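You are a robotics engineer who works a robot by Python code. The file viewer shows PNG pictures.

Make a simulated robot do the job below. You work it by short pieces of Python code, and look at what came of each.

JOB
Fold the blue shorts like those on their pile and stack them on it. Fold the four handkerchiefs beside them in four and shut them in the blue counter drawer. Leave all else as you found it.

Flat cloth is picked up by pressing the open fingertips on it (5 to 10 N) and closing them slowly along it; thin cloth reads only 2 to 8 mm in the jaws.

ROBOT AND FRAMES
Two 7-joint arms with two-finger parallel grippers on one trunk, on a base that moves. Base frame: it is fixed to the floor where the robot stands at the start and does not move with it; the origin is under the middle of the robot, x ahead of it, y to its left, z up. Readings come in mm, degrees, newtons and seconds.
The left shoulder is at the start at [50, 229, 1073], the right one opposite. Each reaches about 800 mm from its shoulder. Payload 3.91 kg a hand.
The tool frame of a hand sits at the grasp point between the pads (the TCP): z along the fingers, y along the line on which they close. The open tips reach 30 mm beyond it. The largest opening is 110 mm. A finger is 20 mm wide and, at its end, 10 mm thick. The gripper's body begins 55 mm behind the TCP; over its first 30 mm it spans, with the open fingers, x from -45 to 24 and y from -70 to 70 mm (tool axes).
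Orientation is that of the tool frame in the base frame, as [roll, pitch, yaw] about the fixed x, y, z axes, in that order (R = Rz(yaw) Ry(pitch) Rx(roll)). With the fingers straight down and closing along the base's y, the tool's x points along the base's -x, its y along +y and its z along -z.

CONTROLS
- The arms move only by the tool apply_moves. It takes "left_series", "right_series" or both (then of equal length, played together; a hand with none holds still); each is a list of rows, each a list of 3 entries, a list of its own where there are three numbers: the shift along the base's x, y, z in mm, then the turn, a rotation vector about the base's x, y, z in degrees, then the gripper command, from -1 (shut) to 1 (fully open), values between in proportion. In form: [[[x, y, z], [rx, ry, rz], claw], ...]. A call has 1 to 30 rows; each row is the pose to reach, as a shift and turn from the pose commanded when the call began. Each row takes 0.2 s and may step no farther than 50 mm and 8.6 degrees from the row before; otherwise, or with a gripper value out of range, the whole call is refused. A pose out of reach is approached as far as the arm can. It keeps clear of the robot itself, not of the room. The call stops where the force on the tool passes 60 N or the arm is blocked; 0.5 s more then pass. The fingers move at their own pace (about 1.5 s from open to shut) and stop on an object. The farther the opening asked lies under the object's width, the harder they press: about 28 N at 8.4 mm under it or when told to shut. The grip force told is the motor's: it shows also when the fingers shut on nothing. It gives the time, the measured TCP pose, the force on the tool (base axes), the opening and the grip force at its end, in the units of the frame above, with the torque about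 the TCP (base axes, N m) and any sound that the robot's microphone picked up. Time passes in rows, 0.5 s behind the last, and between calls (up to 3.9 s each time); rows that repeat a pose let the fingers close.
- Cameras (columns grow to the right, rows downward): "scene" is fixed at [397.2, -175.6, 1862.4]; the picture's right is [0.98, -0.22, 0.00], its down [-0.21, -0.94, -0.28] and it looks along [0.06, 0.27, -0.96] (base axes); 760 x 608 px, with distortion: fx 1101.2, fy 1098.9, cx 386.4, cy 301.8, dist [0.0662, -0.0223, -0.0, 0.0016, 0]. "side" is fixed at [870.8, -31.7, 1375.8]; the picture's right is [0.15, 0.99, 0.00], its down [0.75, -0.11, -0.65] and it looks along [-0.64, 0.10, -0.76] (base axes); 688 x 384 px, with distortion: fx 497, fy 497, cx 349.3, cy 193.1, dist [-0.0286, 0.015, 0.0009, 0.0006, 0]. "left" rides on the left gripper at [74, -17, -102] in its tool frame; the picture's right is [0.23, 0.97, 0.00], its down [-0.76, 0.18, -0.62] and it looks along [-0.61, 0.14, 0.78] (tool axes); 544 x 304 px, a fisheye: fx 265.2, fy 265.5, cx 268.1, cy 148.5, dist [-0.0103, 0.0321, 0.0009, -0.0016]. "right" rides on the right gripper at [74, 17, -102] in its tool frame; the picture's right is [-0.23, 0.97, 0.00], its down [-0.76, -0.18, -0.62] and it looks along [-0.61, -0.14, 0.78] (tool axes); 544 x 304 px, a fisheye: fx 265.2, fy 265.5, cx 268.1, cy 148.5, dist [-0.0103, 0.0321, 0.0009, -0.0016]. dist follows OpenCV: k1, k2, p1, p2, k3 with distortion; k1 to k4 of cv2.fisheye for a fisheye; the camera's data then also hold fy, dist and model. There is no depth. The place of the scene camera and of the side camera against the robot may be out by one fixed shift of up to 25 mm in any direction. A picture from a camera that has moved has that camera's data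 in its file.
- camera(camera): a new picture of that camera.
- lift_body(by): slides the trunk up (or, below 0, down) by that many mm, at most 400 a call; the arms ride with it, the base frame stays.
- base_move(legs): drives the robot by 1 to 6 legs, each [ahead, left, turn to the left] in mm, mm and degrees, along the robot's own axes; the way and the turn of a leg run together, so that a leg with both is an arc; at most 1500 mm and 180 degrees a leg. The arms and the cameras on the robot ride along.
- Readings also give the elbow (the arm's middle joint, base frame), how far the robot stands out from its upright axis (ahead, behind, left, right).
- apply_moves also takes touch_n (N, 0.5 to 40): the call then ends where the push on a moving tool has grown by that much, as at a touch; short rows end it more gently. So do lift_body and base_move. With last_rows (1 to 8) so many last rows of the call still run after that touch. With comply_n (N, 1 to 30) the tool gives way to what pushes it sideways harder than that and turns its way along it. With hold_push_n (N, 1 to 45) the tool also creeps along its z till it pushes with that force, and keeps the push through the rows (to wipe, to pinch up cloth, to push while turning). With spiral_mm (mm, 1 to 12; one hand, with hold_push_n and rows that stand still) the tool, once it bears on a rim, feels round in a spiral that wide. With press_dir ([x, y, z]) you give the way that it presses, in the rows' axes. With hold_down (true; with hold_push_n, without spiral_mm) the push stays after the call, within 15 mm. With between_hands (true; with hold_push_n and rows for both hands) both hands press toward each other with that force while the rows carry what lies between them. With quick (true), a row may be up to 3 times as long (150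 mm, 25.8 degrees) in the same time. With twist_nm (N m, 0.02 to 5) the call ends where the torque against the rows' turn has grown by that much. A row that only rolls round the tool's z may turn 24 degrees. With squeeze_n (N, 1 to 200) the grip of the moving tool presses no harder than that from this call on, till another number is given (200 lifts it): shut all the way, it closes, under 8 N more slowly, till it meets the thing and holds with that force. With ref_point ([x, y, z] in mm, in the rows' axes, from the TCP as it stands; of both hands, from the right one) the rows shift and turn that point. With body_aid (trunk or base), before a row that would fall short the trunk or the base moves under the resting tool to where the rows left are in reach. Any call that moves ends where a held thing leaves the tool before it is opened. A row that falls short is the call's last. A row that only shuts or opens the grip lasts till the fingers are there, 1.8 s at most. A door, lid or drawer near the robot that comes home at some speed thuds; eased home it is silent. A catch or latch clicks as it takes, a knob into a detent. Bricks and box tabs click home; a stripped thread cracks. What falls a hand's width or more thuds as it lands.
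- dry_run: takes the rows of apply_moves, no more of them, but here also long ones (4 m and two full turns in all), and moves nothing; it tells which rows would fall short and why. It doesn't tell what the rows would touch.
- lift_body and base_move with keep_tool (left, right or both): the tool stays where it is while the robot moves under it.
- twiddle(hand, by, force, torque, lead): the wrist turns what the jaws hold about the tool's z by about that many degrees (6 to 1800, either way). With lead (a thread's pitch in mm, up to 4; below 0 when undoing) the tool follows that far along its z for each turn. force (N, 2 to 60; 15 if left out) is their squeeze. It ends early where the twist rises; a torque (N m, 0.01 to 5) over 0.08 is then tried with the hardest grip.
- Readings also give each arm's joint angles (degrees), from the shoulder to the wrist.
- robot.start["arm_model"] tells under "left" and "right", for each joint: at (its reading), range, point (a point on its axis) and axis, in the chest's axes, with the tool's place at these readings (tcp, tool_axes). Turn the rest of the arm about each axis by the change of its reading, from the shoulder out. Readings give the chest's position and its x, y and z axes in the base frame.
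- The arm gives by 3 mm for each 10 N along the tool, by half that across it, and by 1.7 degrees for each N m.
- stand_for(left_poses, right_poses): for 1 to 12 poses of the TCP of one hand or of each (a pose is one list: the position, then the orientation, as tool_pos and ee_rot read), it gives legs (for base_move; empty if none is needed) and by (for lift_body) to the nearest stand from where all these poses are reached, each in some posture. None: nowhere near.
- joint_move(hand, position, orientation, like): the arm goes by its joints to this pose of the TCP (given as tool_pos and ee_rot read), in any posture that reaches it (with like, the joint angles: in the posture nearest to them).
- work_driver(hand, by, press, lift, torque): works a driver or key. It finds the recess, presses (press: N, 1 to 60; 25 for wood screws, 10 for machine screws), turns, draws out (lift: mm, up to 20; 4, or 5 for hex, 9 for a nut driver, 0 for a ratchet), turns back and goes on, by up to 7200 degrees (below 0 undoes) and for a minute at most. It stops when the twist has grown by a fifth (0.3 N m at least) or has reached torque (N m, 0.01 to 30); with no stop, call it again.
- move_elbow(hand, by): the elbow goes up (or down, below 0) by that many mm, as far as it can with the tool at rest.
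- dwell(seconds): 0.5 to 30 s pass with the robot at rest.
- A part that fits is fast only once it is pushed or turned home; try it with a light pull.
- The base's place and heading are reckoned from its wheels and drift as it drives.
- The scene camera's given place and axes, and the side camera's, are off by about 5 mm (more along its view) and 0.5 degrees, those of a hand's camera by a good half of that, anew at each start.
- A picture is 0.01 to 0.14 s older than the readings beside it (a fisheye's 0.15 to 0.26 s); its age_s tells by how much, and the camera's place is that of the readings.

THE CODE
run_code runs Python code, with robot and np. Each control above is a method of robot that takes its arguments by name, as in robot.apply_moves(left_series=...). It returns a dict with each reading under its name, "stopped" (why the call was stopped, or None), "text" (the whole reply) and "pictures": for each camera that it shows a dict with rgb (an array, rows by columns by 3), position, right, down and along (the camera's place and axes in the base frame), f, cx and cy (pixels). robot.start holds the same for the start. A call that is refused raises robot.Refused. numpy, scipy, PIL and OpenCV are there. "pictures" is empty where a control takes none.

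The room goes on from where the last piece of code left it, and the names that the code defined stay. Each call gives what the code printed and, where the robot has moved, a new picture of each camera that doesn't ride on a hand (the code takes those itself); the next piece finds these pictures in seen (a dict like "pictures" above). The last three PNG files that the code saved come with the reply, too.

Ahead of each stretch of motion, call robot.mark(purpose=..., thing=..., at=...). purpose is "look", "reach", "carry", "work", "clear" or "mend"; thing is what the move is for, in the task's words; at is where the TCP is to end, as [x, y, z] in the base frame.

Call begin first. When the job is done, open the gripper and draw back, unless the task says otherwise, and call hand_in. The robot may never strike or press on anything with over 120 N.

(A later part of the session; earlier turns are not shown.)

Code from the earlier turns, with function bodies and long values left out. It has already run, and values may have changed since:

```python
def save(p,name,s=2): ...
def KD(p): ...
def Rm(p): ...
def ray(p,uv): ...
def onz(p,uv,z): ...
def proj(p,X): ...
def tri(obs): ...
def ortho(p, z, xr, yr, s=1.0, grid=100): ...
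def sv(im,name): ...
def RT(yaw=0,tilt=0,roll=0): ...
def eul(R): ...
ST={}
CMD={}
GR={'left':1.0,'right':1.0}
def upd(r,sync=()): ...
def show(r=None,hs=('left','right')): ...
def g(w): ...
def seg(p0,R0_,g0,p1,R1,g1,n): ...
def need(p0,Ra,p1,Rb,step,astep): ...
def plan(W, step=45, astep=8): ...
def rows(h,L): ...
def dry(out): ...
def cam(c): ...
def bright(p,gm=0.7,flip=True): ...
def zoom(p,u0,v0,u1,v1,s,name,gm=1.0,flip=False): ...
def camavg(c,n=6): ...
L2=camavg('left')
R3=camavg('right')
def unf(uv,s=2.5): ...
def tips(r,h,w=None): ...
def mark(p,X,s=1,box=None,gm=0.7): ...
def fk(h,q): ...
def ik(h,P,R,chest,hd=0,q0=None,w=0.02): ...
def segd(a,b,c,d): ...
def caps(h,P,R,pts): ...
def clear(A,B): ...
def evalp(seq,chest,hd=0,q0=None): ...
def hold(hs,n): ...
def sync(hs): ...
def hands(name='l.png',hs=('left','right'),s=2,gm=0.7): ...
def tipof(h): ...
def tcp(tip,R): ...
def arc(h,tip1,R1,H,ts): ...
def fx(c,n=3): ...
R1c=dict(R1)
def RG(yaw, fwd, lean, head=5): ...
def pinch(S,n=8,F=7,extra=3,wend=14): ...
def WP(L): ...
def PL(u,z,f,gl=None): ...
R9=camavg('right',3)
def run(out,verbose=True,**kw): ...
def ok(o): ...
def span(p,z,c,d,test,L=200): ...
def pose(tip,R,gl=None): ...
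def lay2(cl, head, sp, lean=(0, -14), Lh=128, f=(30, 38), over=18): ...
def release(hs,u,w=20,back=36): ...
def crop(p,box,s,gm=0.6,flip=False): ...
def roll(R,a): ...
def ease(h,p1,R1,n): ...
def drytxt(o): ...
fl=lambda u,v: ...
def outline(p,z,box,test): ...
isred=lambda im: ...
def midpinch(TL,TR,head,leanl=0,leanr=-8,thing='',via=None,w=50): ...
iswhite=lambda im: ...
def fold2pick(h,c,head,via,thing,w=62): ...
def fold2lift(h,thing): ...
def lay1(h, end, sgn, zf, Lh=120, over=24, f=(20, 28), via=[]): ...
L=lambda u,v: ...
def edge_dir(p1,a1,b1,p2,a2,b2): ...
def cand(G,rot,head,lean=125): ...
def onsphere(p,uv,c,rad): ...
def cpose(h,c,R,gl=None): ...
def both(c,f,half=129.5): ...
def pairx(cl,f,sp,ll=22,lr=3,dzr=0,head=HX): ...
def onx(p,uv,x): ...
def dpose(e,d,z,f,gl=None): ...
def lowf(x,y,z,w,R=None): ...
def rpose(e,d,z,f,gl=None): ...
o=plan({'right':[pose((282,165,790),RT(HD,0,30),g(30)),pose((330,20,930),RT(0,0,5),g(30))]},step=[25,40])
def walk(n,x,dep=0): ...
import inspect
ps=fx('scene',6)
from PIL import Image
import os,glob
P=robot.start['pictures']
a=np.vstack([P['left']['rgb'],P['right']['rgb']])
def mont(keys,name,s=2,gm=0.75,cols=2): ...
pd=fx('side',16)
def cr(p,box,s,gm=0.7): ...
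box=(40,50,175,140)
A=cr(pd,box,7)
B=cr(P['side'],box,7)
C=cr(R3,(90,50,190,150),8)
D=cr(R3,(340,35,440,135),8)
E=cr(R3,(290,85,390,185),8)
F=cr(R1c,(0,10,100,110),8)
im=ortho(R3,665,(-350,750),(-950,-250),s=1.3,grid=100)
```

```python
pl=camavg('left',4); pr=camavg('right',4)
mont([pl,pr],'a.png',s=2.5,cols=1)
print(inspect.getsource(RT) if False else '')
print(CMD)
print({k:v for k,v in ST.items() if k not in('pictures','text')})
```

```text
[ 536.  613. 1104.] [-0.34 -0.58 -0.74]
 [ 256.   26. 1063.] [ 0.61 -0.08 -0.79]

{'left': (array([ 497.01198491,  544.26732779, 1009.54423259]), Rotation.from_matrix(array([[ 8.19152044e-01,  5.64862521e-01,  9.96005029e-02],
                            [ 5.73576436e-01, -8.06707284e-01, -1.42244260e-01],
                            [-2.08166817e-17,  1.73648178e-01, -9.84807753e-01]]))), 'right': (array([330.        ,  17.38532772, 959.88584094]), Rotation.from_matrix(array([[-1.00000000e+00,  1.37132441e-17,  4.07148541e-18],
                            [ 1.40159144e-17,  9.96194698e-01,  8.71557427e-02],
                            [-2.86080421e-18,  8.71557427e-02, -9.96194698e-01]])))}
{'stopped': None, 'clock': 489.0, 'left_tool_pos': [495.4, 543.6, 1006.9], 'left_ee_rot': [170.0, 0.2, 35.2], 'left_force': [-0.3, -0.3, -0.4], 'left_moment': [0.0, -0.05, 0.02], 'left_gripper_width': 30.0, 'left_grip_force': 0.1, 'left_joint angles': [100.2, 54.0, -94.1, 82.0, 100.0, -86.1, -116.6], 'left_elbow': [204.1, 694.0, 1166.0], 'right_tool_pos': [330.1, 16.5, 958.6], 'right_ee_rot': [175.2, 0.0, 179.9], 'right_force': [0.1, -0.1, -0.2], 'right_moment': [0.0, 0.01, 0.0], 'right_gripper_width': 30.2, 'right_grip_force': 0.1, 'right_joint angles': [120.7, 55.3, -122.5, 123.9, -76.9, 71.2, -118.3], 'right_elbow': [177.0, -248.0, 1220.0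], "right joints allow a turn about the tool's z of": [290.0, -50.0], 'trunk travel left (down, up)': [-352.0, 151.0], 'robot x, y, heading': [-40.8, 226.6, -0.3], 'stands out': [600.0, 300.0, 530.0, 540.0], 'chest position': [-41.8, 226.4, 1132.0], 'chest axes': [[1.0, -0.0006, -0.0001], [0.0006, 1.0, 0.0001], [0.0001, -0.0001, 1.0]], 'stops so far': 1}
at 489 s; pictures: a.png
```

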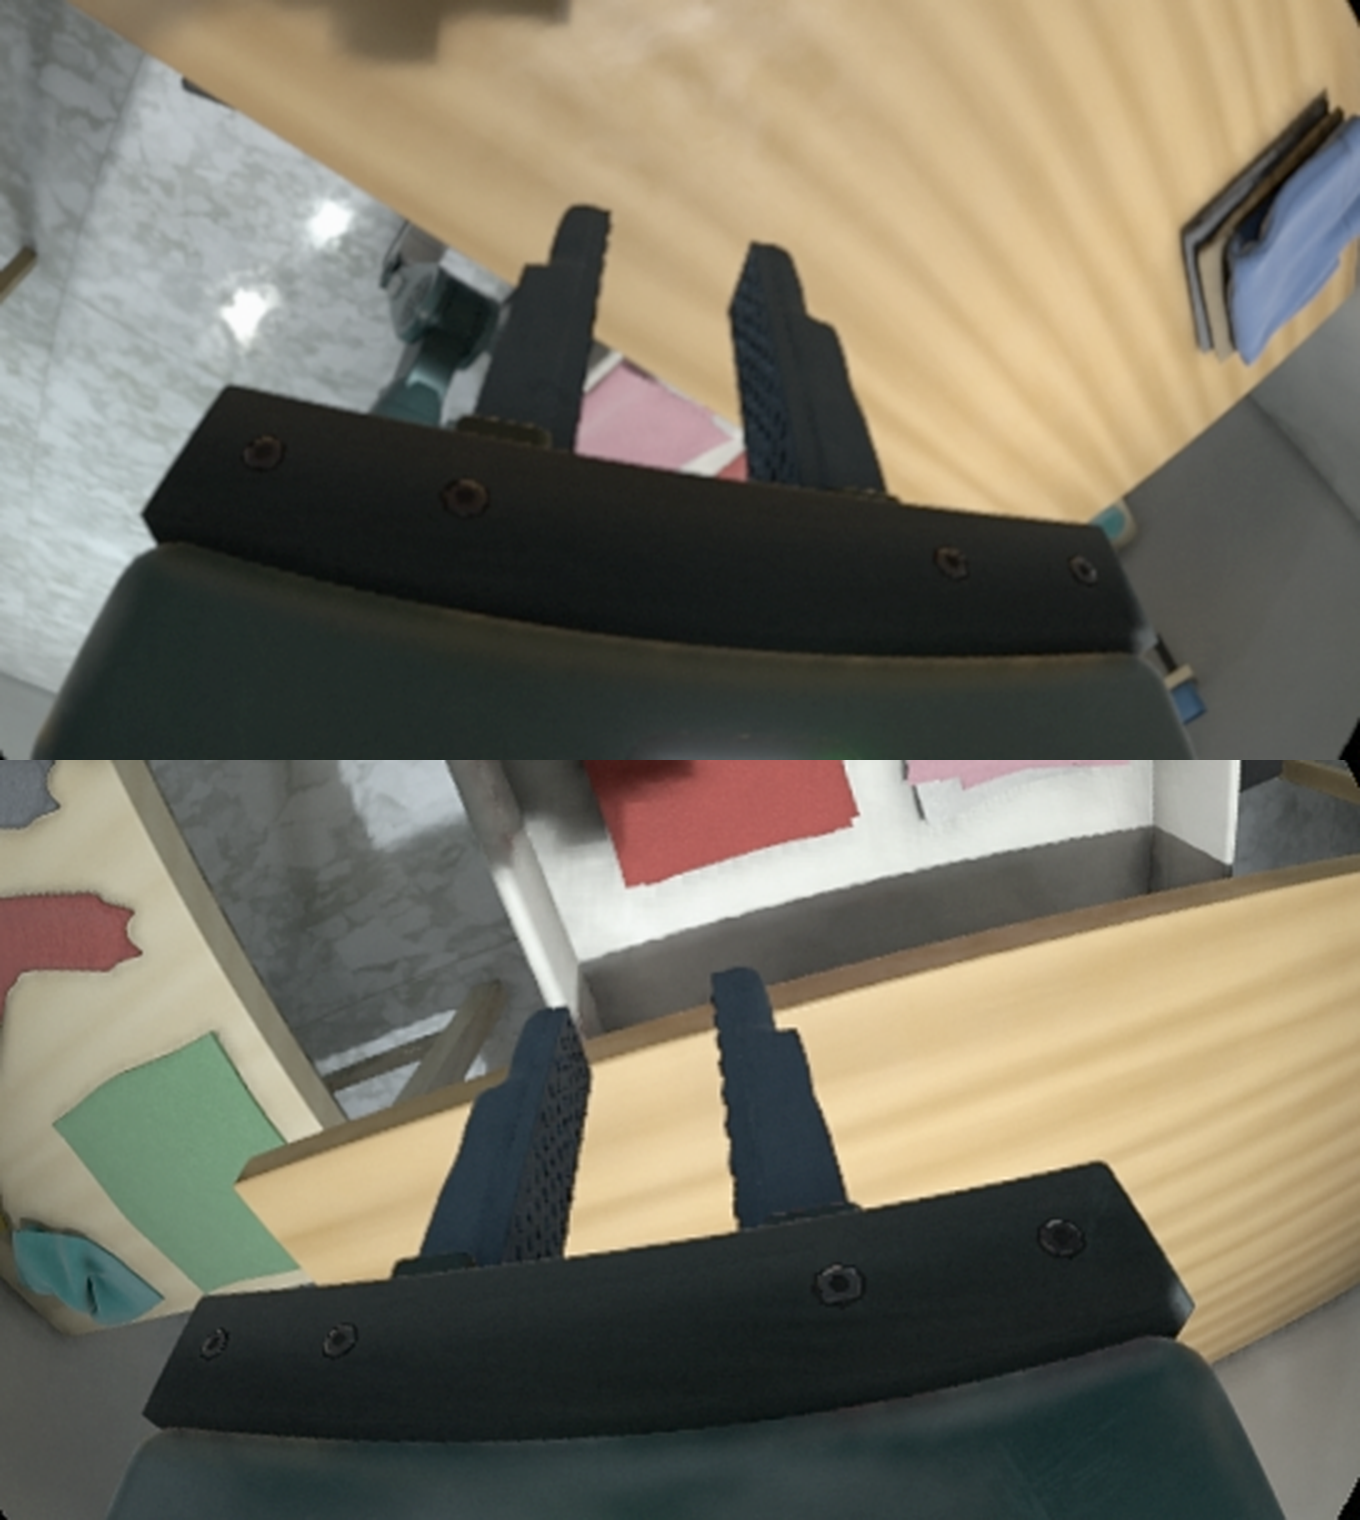

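```python
try: print(tri([(ps,(79,5)),(L2,(345,34))]))
except Exception as e: print(e)
for z in (450,550,600,650,700): print(z,np.round(onz(ps,(79,5),z)),np.round(onz(L2,(345,34),z)),np.round(onz(P['scene'],(160,150),z)))
print(np.round(RT(0,20,0).as_matrix(),2)); print(np.round(RT(20,0,0).as_matrix(),2))
import dis
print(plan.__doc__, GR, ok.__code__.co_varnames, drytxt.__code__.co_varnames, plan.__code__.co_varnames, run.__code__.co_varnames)
print(pose([400,600,1050],RT(15,25,0),30))
```

```text
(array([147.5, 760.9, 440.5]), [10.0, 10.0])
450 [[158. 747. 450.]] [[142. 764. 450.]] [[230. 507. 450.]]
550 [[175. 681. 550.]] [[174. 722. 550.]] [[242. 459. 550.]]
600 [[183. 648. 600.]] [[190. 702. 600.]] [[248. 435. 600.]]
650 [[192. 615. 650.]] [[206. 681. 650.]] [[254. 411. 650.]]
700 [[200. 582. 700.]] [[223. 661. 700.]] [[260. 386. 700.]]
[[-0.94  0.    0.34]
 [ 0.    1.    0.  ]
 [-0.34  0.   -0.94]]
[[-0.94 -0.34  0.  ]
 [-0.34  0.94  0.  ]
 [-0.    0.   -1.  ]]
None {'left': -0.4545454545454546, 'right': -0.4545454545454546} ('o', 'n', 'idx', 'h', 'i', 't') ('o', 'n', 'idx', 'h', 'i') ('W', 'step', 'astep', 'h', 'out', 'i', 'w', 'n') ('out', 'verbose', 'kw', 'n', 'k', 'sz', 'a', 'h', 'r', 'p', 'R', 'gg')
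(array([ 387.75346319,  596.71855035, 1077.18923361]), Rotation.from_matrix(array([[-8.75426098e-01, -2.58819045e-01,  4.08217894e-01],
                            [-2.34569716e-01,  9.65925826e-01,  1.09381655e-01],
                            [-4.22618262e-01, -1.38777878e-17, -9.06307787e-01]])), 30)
at 489 s; pictures: none, as the robot has not moved
```

```python
sync()
oA=plan({'left':[pose([380,600,1050],RT(15,25,0))]})
print(len(oA['left']) if isinstance(oA,dict) else len(oA))
print(ok(oA))
oAB=plan({'left':[pose([380,600,1050],RT(15,25,0)),pose([220,700,800],RT(0,12,0))]})
print(ok(oAB)); print(drytxt(oAB))
```

```text
Traceback (most recent call last):
  File "code160", line 2, in <module>
    sync()
    ~~~~^^
TypeError: sync() missing 1 required positional argument: 'hs'
at 489 s; pictures: none, as the robot has not moved
```

```python
oA=plan({'left':[pose([380,600,1050],RT(15,25,0))]})
print(type(oA), {k:len(v) for k,v in oA.items()})
print(ok(oA))
oAB=plan({'left':[pose([380,600,1050],RT(15,25,0)),pose([220,700,800],RT(0,12,0))]})
print(ok(oAB)); print(drytxt(oAB))
```

```text
<class 'dict'> {'left': 20}
True
True
every row is in reach
at 489 s; pictures: scene, side
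```

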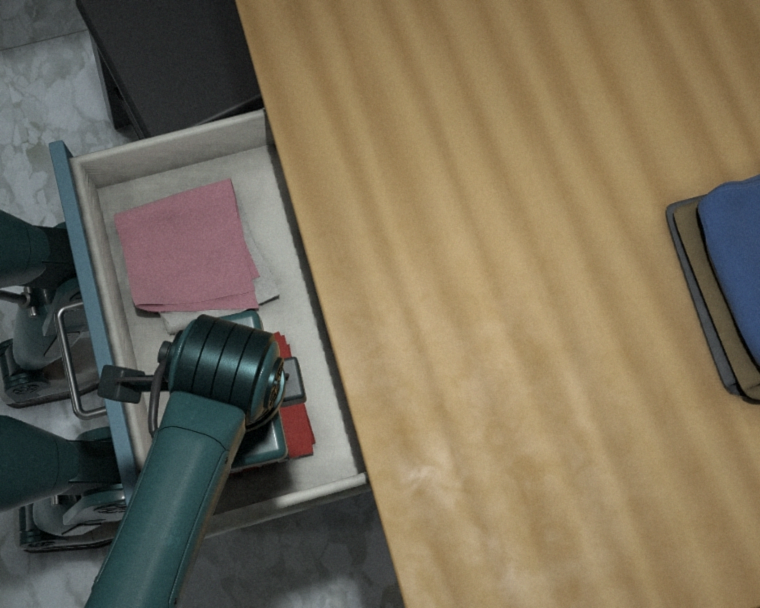

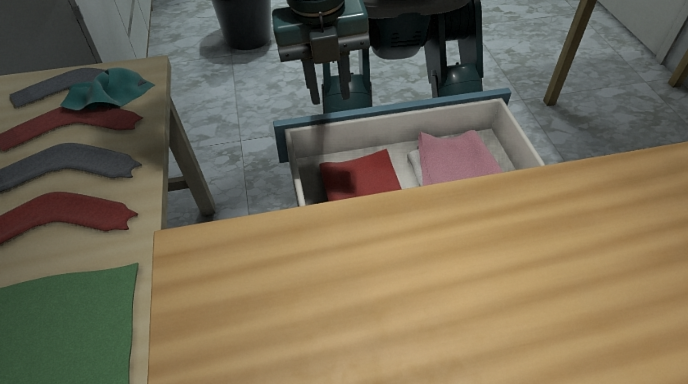

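```python
robot.mark(purpose='look',thing='fourth handkerchief',at=[368,597,1077])
oA=plan({'left':[pose([380,600,1050],RT(15,25,0),g(100))]})
r=run(oA)
LA=camavg('left',4)
mont([LA],'a.png',s=2.8,cols=1)
```

```text
left pos [366.0, 596.0, 1074.7] rot [-179.8, 24.9, -164.8] F [0.0, -0.2, -0.1] w 100.0 gf 0.0 elb [68.0, 758.8, 1155.9]
  > left joints allow a turn about the tool's z of: [220.0, -110.0]
  > stops so far: 1
 [ 264.  549. 1136.] [ 0.81  0.36 -0.45]
at 493 s; pictures: scene, side, a.png
```

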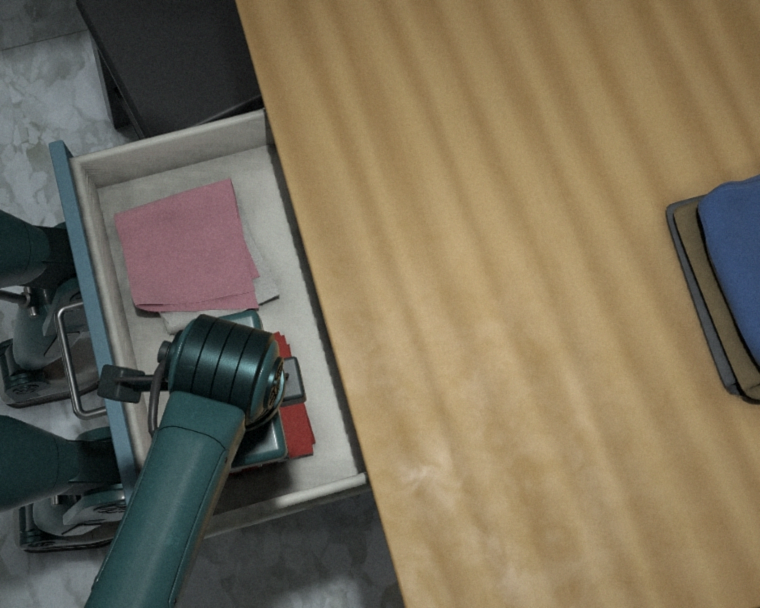

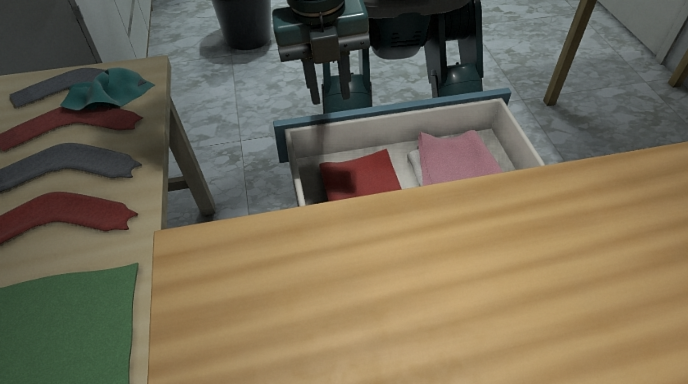

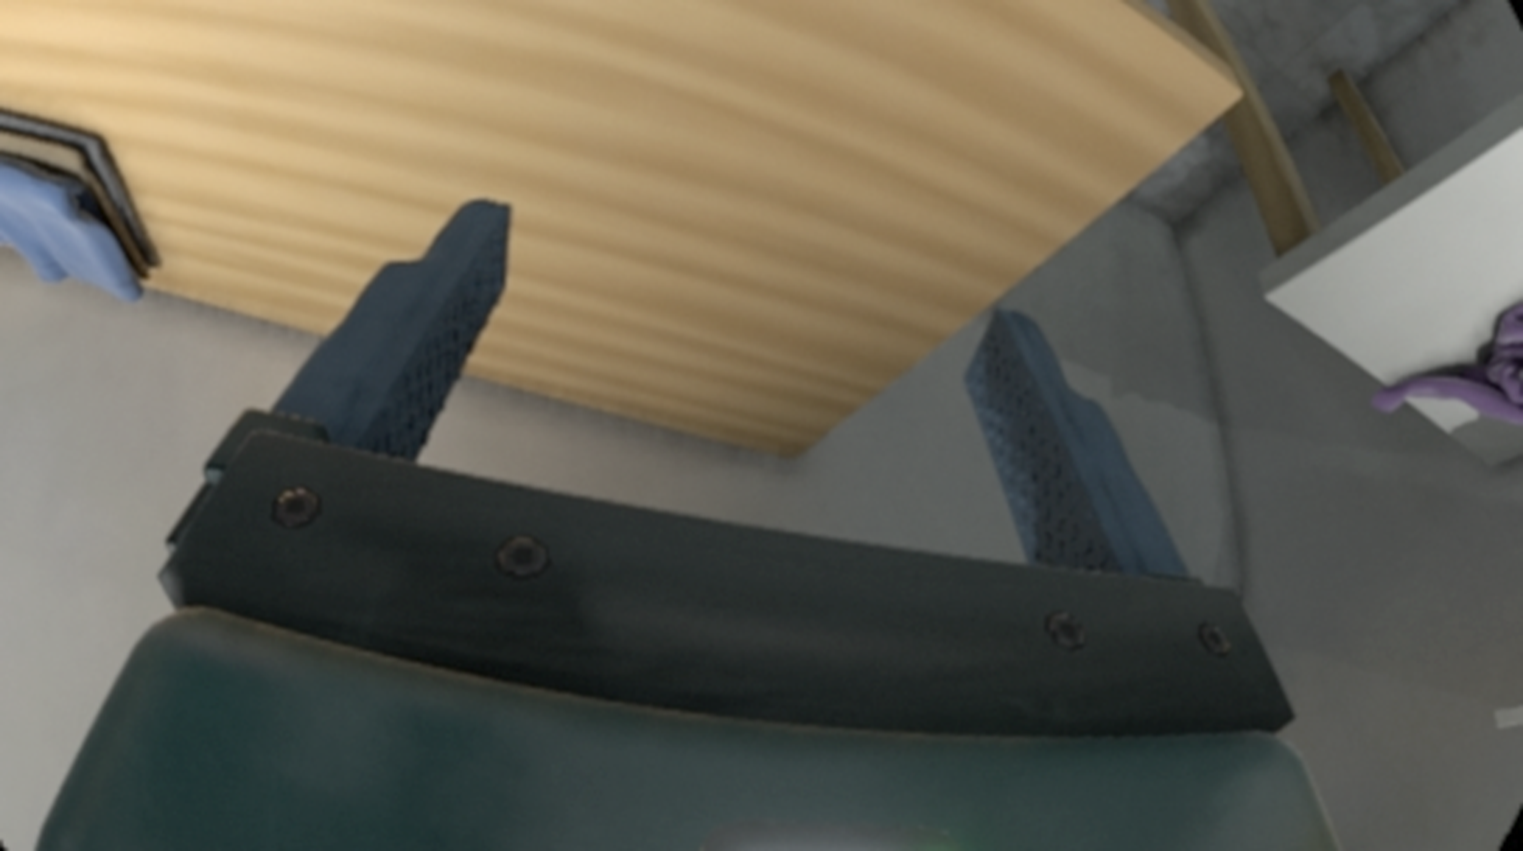

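```python
tipB=[265,640,640]; RB=RT(-8,25,0)
oB=plan({'left':[pose([255,630,900],RT(4,22,0)),pose(tipB,RB)]})
print(ok(oB),drytxt(oB))
try:
    print(evalp(oB,np.array(ST['chest position']),0,{h:np.array(ST[h+'_joint angles']) for h in ('left',)}))
except Exception as e: print('evalp',e)
```

```text
True every row is in reach
evalp 'right'
at 493 s; pictures: scene, side
```

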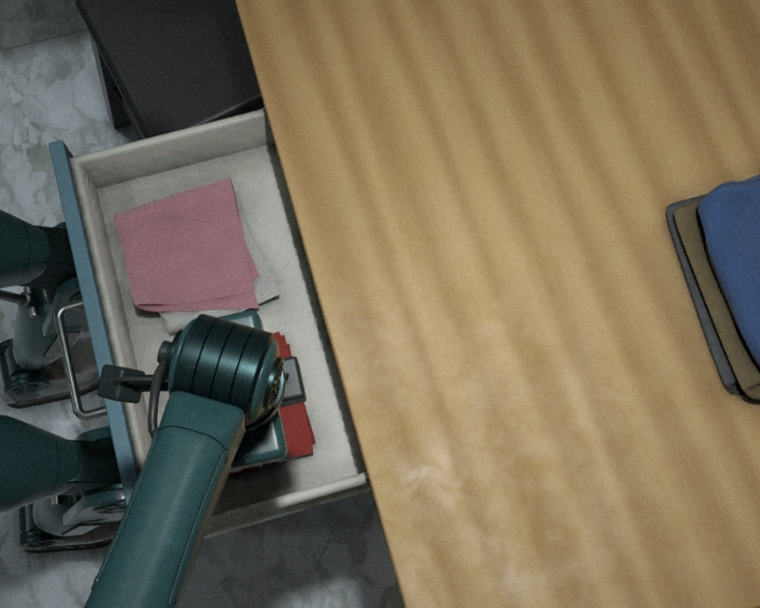

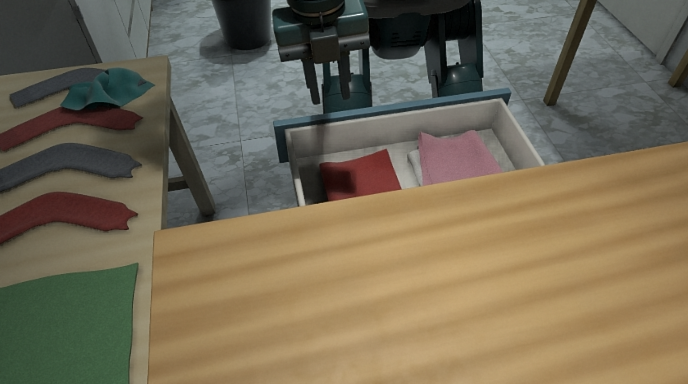

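```python
tipB=[250,640,720]; RB=RT(-12,15,0)
oB=plan({'left':[pose([262,625,920],RT(2,20,0)),pose(tipB,RB)]})
assert ok(oB)
robot.mark(purpose='look',thing='fourth handkerchief',at=[242,642,749])
r=run(oB)
LB=camavg('left',6)
mont([LB],'a.png',s=2.8,cols=1,gm=0.6)
```

```text
left pos [241.5, 641.3, 746.0] rot [179.9, 15.1, 167.9] F [-0.1, -0.4, -0.3] w 100.0 gf 0.1 elb [-5.8, 765.9, 1124.0]
  > left joints allow a turn about the tool's z of: [200.0, -140.0]
  > stops so far: 1
 [142. 643. 825.] [ 0.8  -0.03 -0.6 ]
at 496 s; pictures: scene, side, a.png
```

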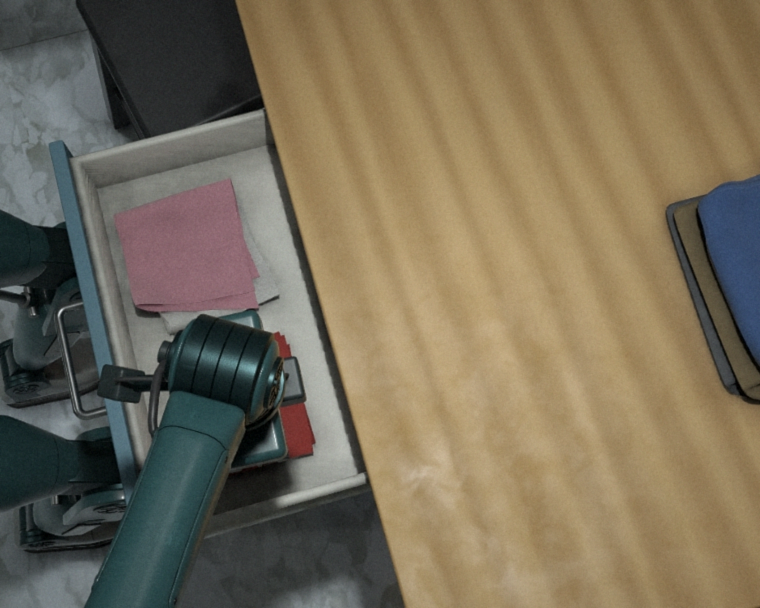

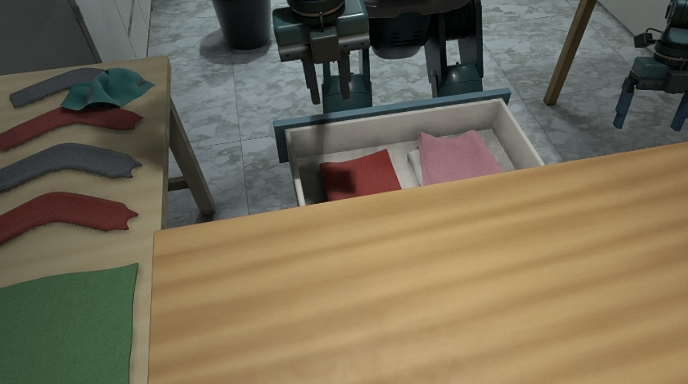

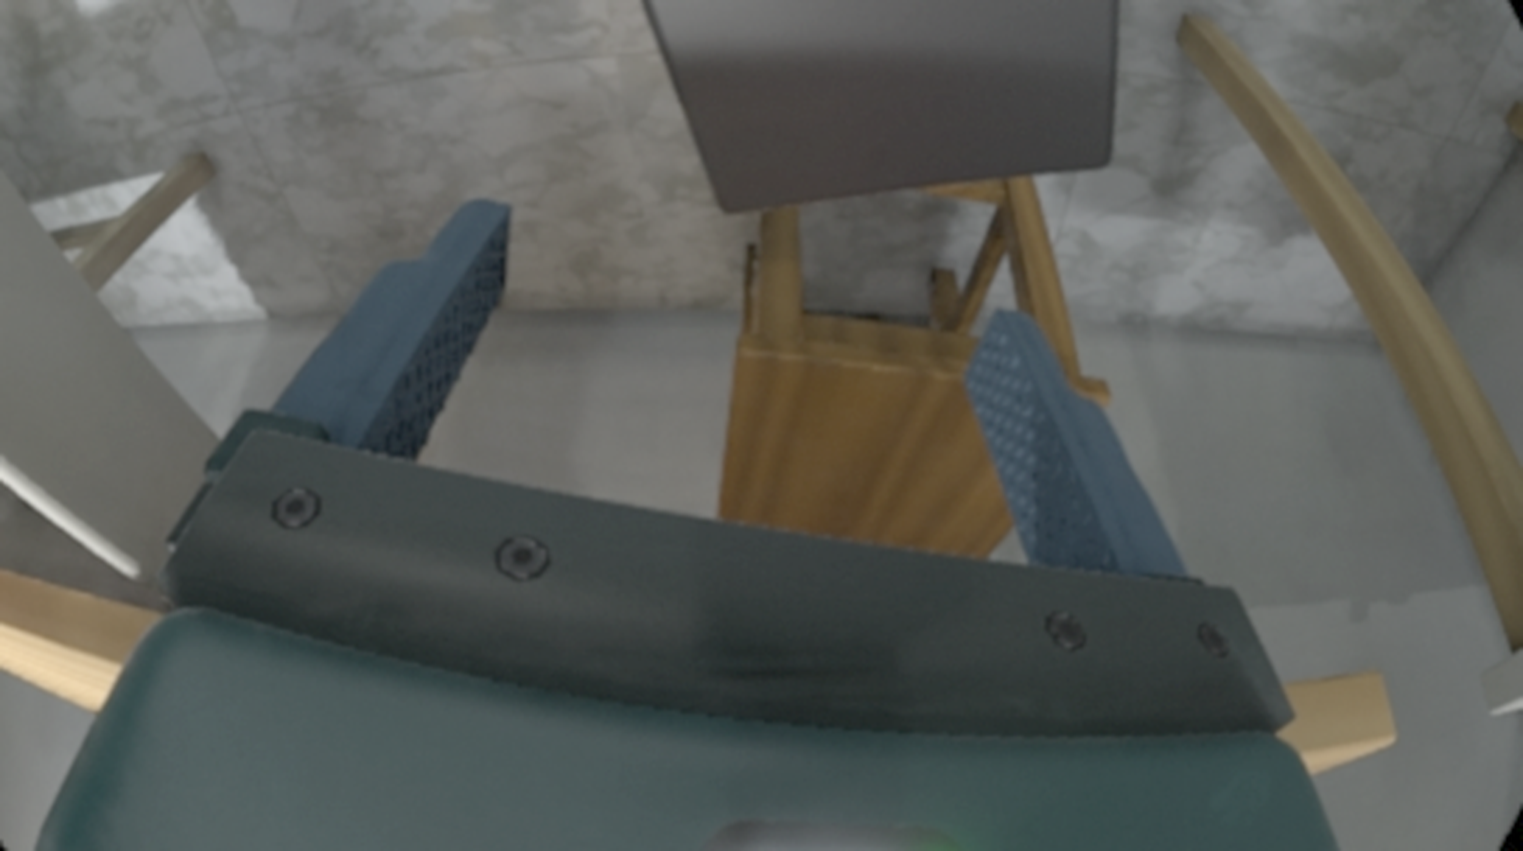

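```python
S0=P['side']
A=cr(S0,(70,250,170,340),9,gm=0.9); B=cr(S0,(500,170,600,260),9,gm=0.9)
C=cr(pd,(70,250,170,340),9,gm=0.9); D=cr(pd,(400,120,500,210),9,gm=0.9)
Image.fromarray(np.vstack([np.hstack([A,B]),np.hstack([C,D])])).save('a.png')
# triangulate green corner
print(tri([(pd,(138.5,263)),(P['right'],(155,38.5)),(pr,(213/2.5,(1032-760)/2.5)),(R9,((1184-924)/1.7,(681-516)/1.7))]))
print(tri([(P['right'],(65,88)),(pr,(53/2.5,(1124-760)/2.5)),(R9,((1061-924)/1.7,(732-516)/1.7)),(R3,(547/1.7,110/1.7))]))
print(tri([(R1c,(128/1.7,(614-516)/1.7)),(pr,(205/2.5,(1292-760)/2.5)),(R3,(695/1.7,52/1.7))]))
```

```text
(array([ 375. , -324.8,  657.3]), [4.7, 2.0, 2.4, 2.1])
(array([ 386.9, -565. ,  665.1]), [4.2, 1.7, 0.5, 2.1])
(array([ 632.2, -550.6,  659.7]), [3.8, 3.5, 2.1])
at 496 s; pictures: a.png
```

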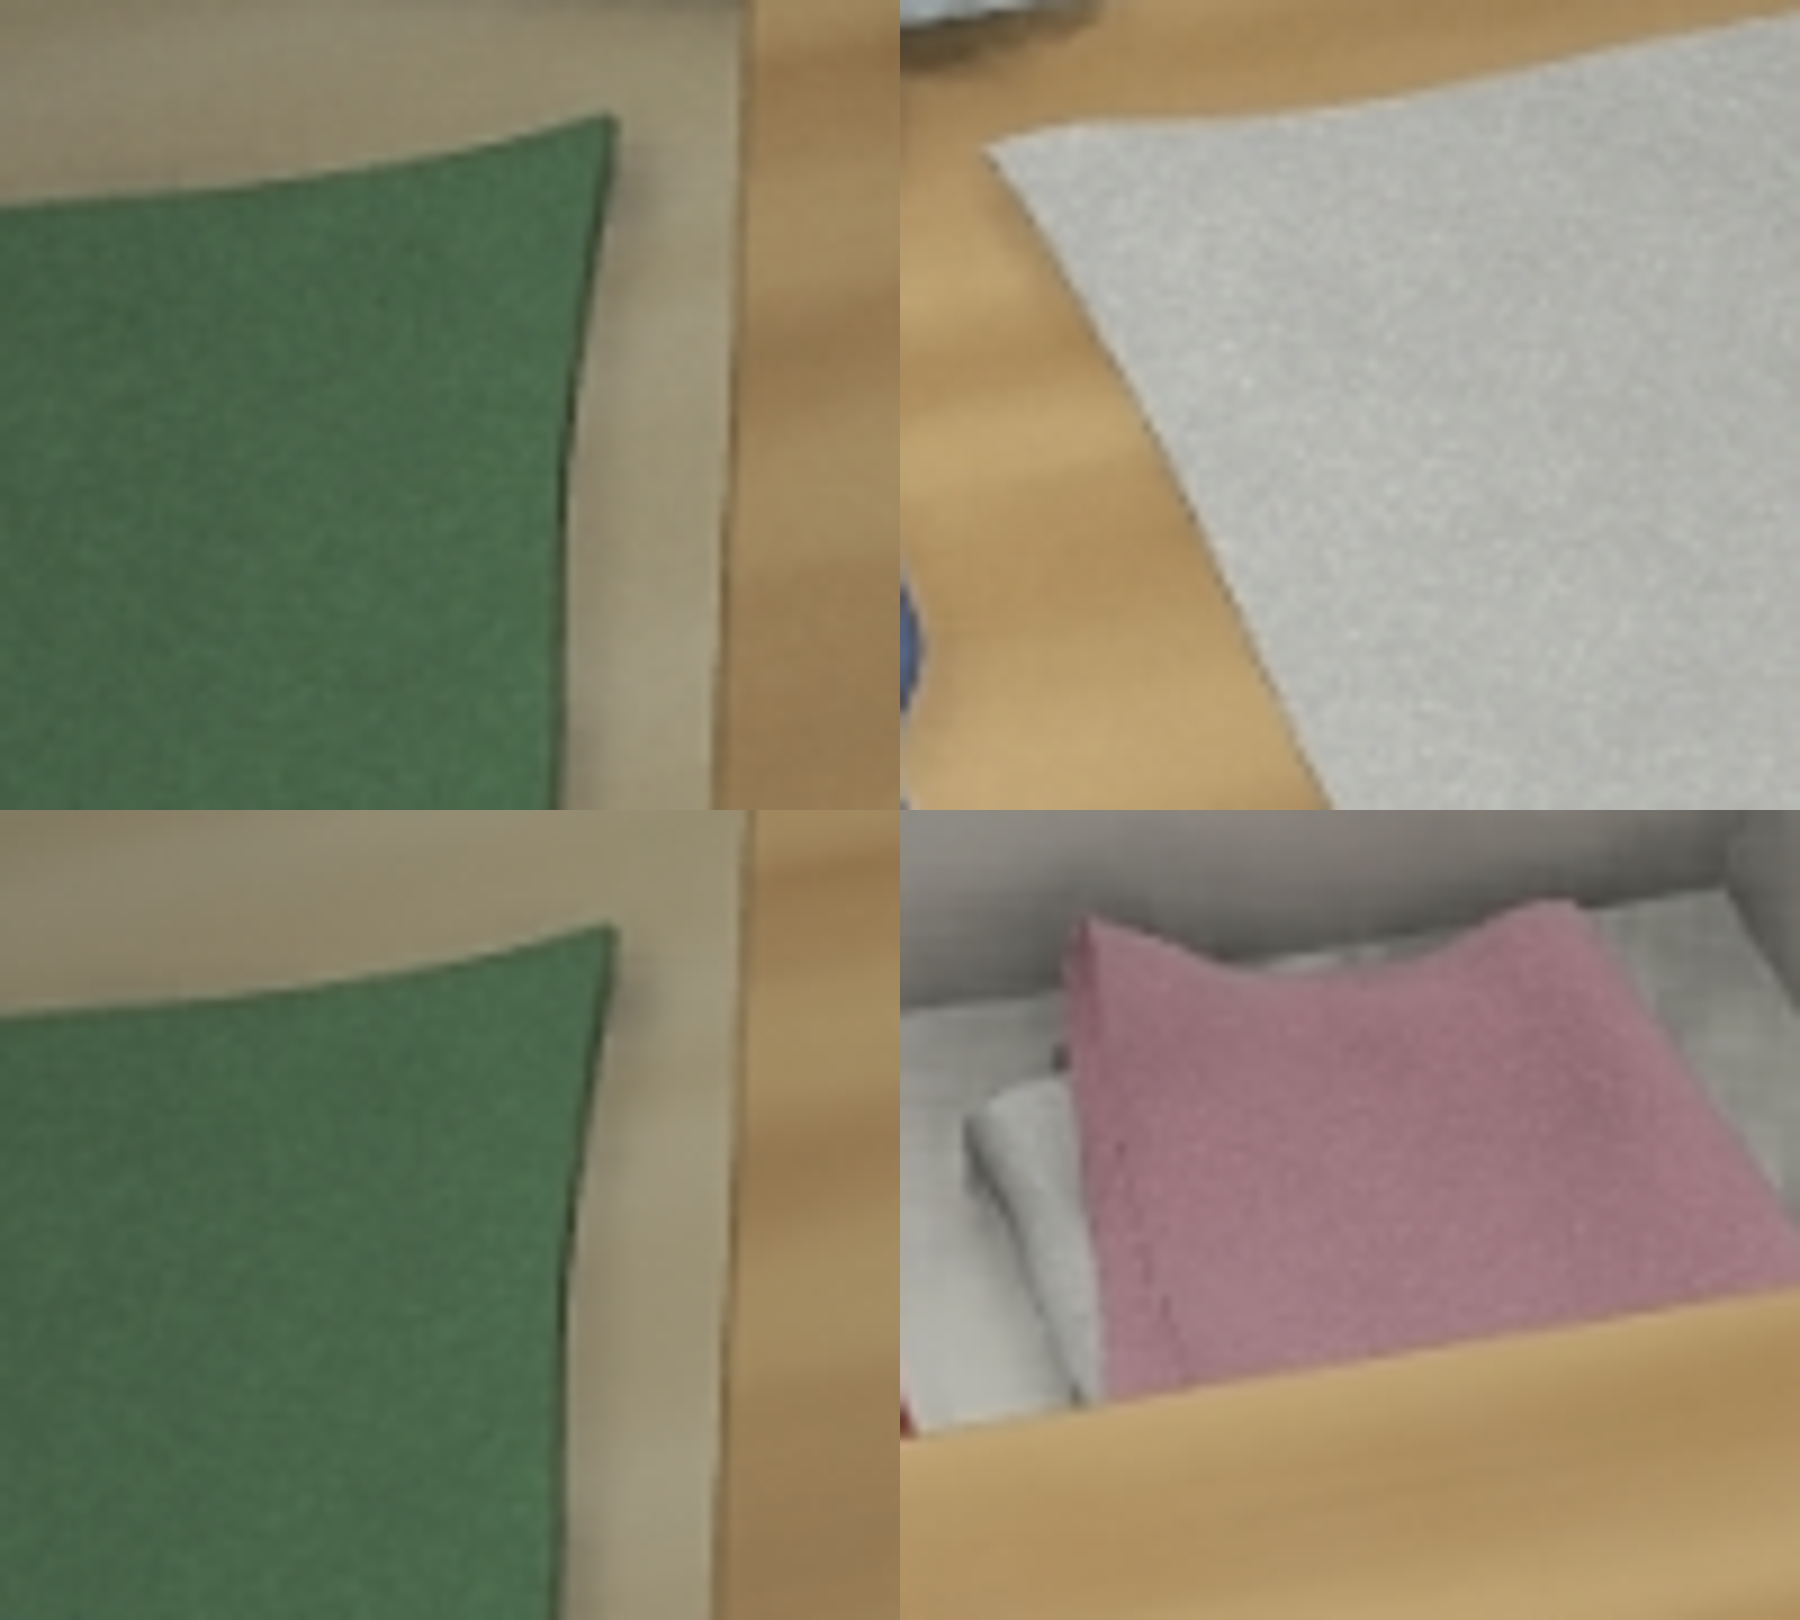

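```python
def oo(p,z,xr,yr,s=3):
    im=ortho(p,z,xr,yr,s=s,grid=50)
    a=np.array(im).astype(float)/255
    return (a**0.75*255).astype(np.uint8)
T1a=oo(R3,680,(-260,0),(-570,-310)); T1b=oo(pd,680,(-260,0),(-570,-310))
T2a=oo(R1c,680,(430,690),(-830,-570)); T2b=oo(P['right'],680,(430,690),(-830,-570))
Image.fromarray(np.vstack([np.hstack([T1a,T1b]),np.hstack([T2a,T2b])])).save('a.png')
```

```text
at 496 s; pictures: a.png
```

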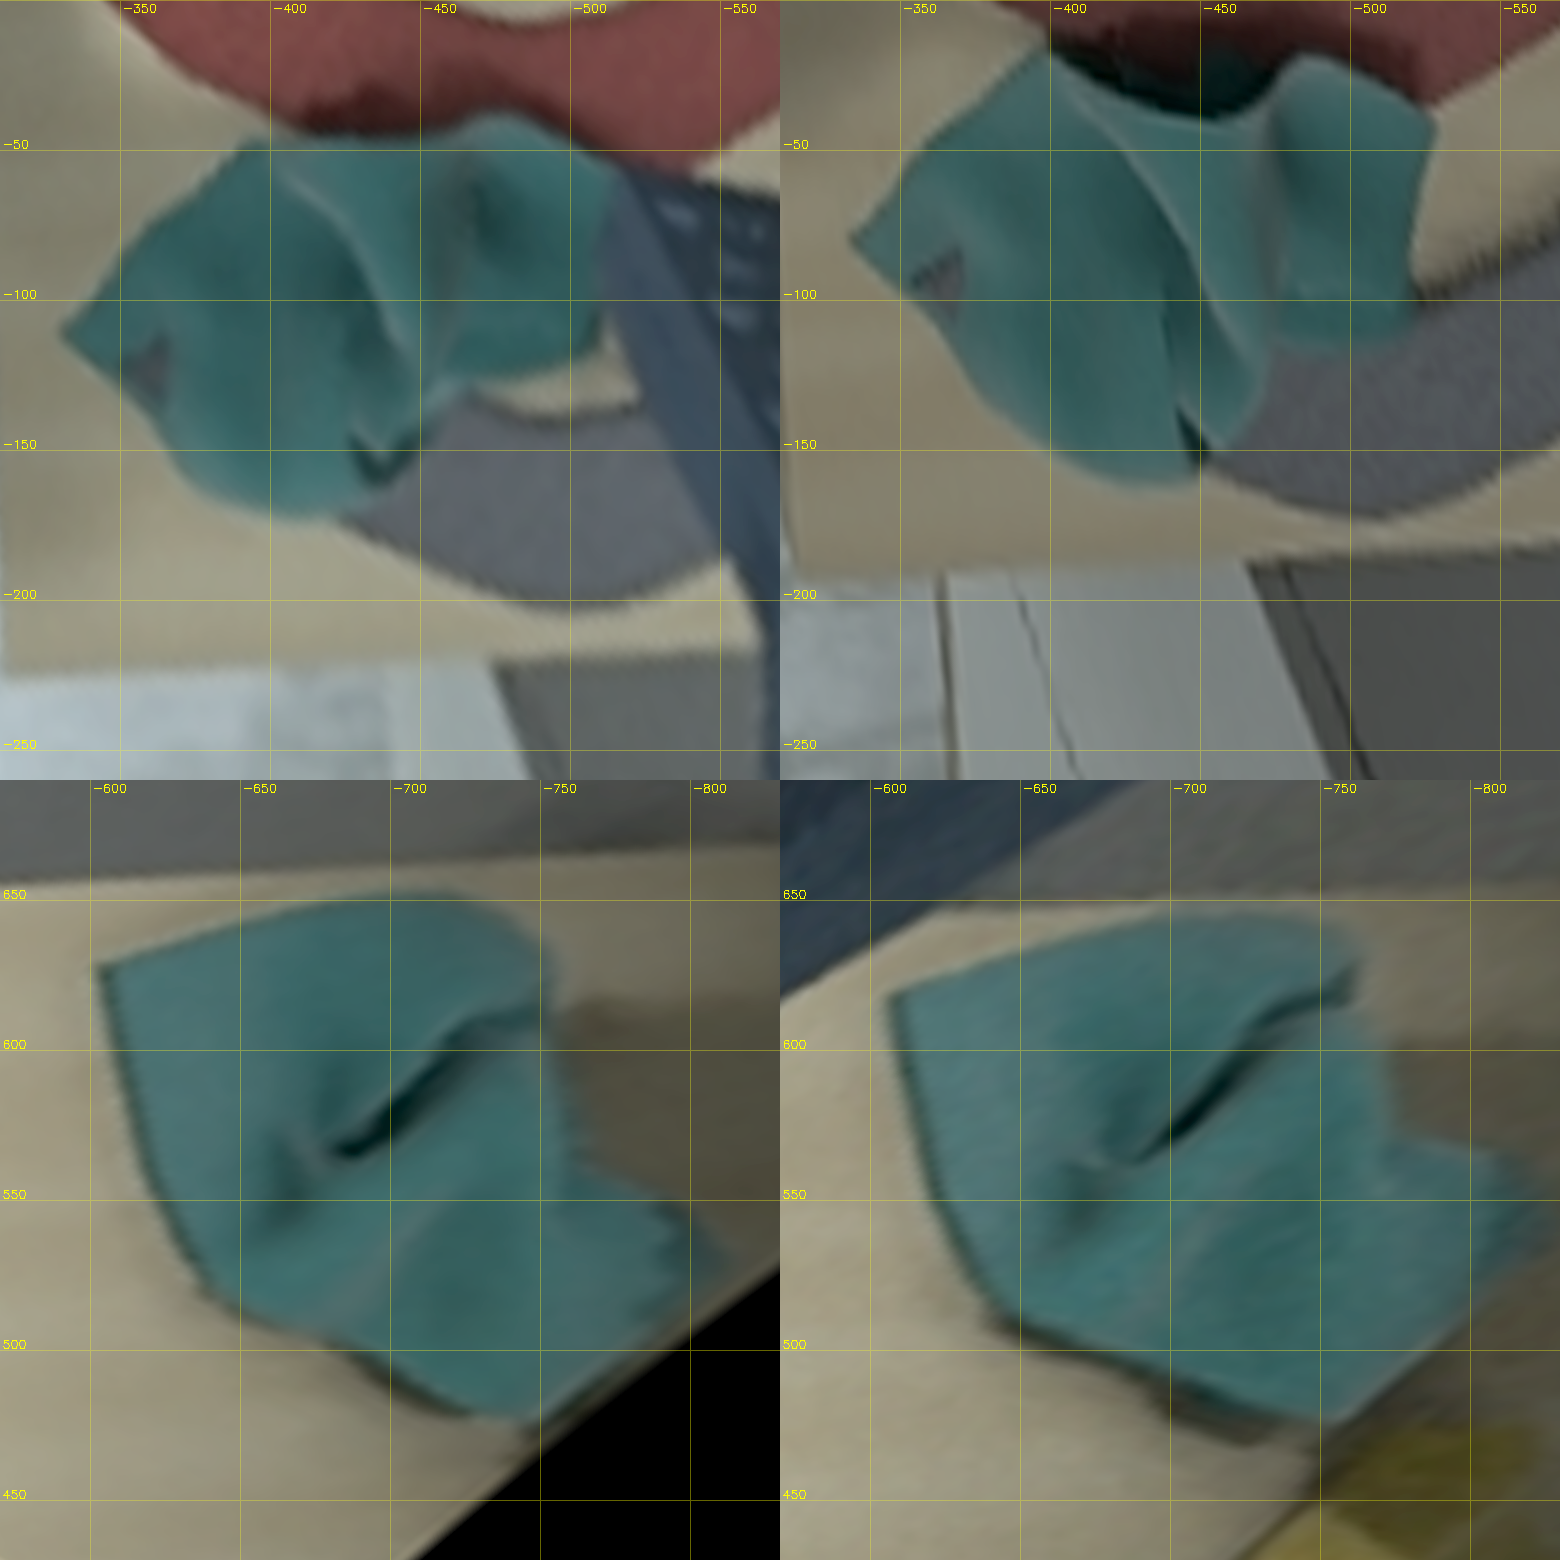

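```python
print('P',tri([(pd,(155,85)),(R3,(111.5,69.6))]))
print('Q',tri([(pd,(60.4,105.4)),(R3,(163.7,114.4))]))
print('slit',tri([(pd,(106.9,72.1)),(R3,(123.1,104.4))]))
print('foot',tri([(pd,(40+565/7,50+400/7)),(R3,(90+410/8,50+220/8))]))
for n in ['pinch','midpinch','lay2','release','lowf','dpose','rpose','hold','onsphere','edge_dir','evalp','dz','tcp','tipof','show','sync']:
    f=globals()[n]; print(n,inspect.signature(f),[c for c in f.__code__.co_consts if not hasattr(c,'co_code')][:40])
o=plan({'right':[pose([170,-170,960],RT(-45,5,0),g(70)),pose([-75,-320,860],RT(-100,8,0),g(100))],'left':[pose([250,600,880],RT(-15,10,0),g(70)),pose([300,520,960],RT(-20,5,0),g(40))]})
print(ok(o),drytxt(o))
```

```text
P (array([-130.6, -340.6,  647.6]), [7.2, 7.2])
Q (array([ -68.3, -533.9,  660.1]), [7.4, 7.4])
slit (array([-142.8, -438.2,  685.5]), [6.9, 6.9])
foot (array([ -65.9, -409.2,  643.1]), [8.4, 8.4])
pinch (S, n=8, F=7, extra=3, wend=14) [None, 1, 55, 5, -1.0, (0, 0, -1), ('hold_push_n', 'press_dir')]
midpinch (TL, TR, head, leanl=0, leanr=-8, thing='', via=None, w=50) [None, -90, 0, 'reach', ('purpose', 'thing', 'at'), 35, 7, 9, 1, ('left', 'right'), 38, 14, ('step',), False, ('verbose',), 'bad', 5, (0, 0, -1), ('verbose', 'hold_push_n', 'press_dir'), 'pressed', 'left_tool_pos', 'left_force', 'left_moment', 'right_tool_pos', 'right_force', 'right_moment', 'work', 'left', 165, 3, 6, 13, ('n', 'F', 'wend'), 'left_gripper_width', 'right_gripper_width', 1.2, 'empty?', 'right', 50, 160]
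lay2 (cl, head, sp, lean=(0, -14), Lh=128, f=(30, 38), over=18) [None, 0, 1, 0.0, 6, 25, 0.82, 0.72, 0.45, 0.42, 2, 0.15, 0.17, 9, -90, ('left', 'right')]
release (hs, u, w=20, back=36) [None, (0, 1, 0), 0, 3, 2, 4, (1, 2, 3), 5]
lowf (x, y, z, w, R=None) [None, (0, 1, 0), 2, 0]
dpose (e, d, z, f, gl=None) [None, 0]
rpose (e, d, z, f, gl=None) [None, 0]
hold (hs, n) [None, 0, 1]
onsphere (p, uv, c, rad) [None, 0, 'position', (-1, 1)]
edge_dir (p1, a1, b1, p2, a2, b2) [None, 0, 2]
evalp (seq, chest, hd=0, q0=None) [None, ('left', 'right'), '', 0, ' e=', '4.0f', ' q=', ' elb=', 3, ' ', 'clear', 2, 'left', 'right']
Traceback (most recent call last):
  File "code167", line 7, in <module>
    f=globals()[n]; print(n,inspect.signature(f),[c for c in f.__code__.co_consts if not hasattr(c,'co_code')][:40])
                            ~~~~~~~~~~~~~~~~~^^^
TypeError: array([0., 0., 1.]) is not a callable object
at 496 s; pictures: none, as the robot has not moved
```

```python
o=plan({'right':[pose([170,-170,960],RT(-45,5,0),g(70)),pose([-85,-330,840],RT(-100,8,0),g(100))],'left':[pose([250,600,880],RT(-15,10,0),g(70)),pose([300,520,960],RT(-20,5,0),g(40))]})
print(ok(o),drytxt(o),len(o['right']))
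q0={h:np.array(ST[h+'_joint angles']) for h in ('left','right')}
seq=[{h:o[h][i] for h in o} for i in (4,8,12,len(o['right'])-1)]
try: evalp(seq,np.array(ST['chest position']),0,q0)
except Exception as e: print('evalp',repr(e))
print(o['right'][0])
```

```text
DRY: right hand would fall short: row 5, 6, 7, 8, 9, 10, 11, 12, 13, 14 (row 5: joint 4 at its end (1 is at the shoulder); short by 21.0 mm and 4.0 degrees; another posture of the arm reaches the last pose; with body_aid the robot looks for a place from which the rows are in reach)
False right hand would fall short: row 5, 6, 7, 8, 9, 10, 11, 12, 13, 14 (row 5: joint 4 at its end (1 is at the shoulder); short by 21.0 mm and 4.0 degrees; another posture of the arm reaches the last pose; with body_aid the robot looks for a place from which the rows are in reach) 14
evalp ValueError('too many values to unpack (expected 2)')
(array([303.02519125, -13.53741815, 964.88584094]), Rotation.from_matrix(array([[-0.99135182,  0.12996724,  0.01816838],
                            [ 0.130899  ,  0.9891629 ,  0.06649964],
                            [-0.00932871,  0.06830276, -0.99762102]])), -0.33333333333333337)
at 496 s; pictures: scene, side
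```

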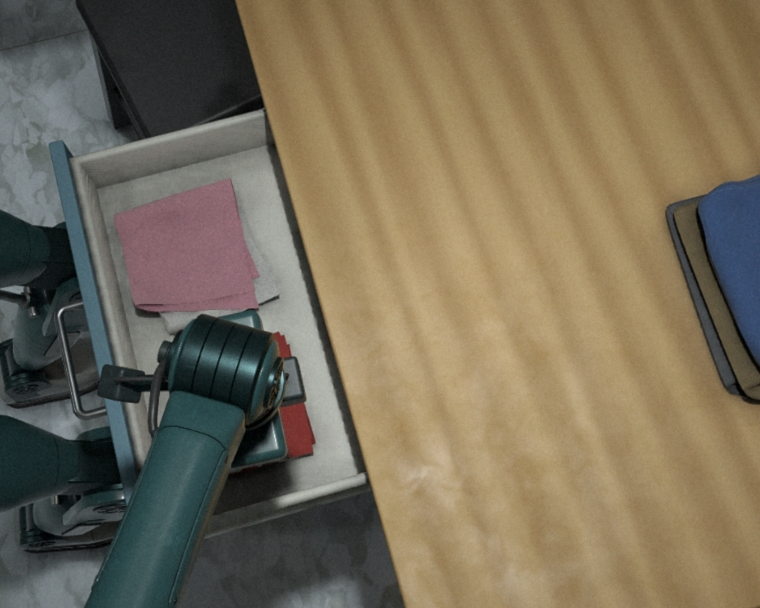

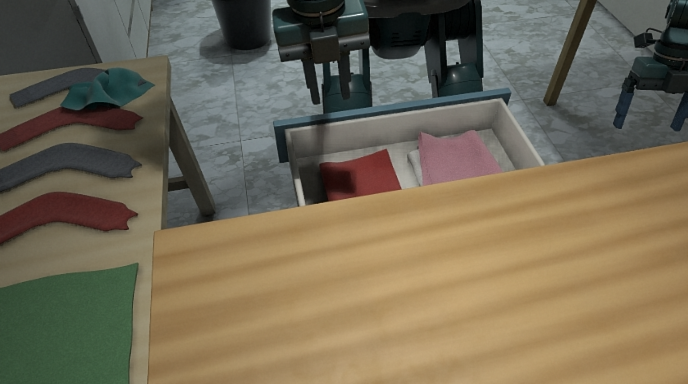

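```python
Wr=[pose([310,-200,930],RT(-30,5,0),g(60)),pose([150,-365,880],RT(-70,8,0),g(90)),pose([-85,-385,830],RT(-100,8,0),g(100))]
Wl=[pose([250,610,830],RT(-15,10,0),g(80)),pose([270,570,920],RT(-18,8,0),g(60)),pose([310,520,960],RT(-20,5,0),g(40))]
o=plan({'right':Wr,'left':Wl})
print(ok(o),drytxt(o),len(o['right']))
```

```text
True every row is in reach 17
at 496 s; pictures: scene, side
```

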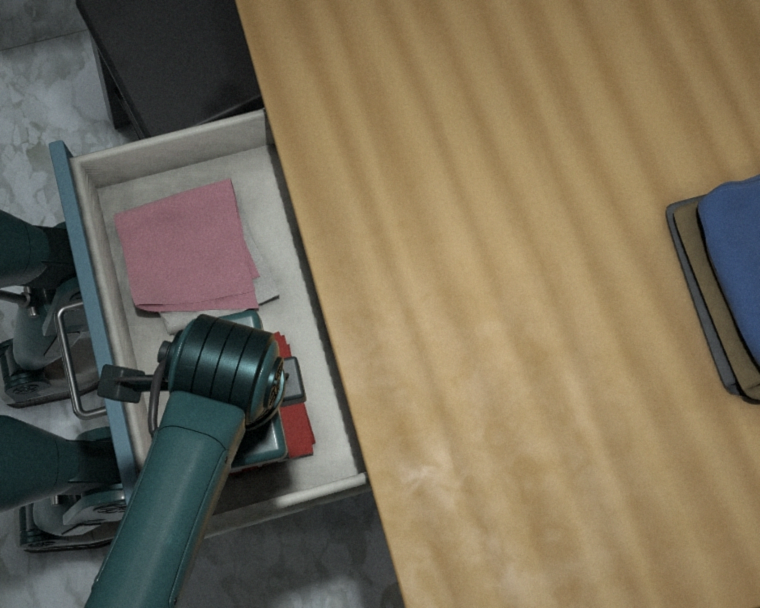

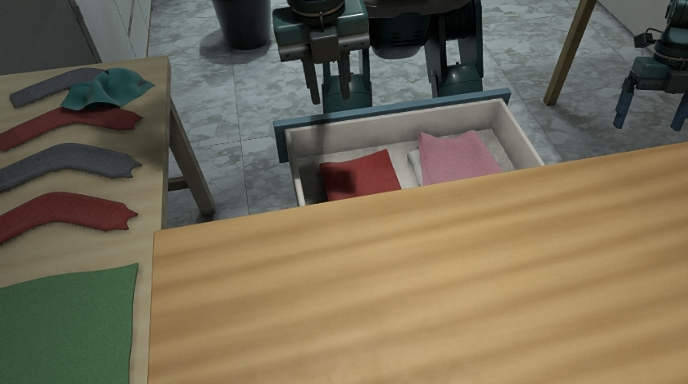

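```python
Wr=[pose([310,-200,930],RT(-30,5,0),g(60)),pose([150,-350,870],RT(-70,5,0),g(90)),pose([-95,-352,820],RT(-100,2,0),g(100))]
o=plan({'right':Wr,'left':Wl})
assert ok(o)
robot.mark(purpose='reach',thing='fourth handkerchief (teal, on the side table)',at=[-95,-351,850])
r=run(o)
RA=camavg('right',8)
mont([RA],'a.png',s=2.8,cols=1,gm=0.8)
sv(ortho(RA,665,(-260,40),(-600,-280),s=3.2,grid=50),'b.png')
```

```text
right pos [-94.1, -351.4, 848.1] rot [179.9, 2.1, 80.2] F [0.0, -0.3, 0.1] w 99.7 gf 0.0 elb [-198.0, -187.9, 1271.9]
left pos [306.5, 520.1, 987.7] rot [-179.8, 5.1, 160.0] F [-0.3, -0.2, -0.2] w 40.0 gf 0.1 elb [95.9, 752.9, 1146.1]
  > left joints allow a turn about the tool's z of: [200.0, -140.0]
  > right joints allow a turn about the tool's z of: [360.0, -40.0]
  > stops so far: 1
 [ -64. -278.  948.] [-0.25 -0.6  -0.76]
at 501 s; pictures: scene, side, a.png, b.png
```

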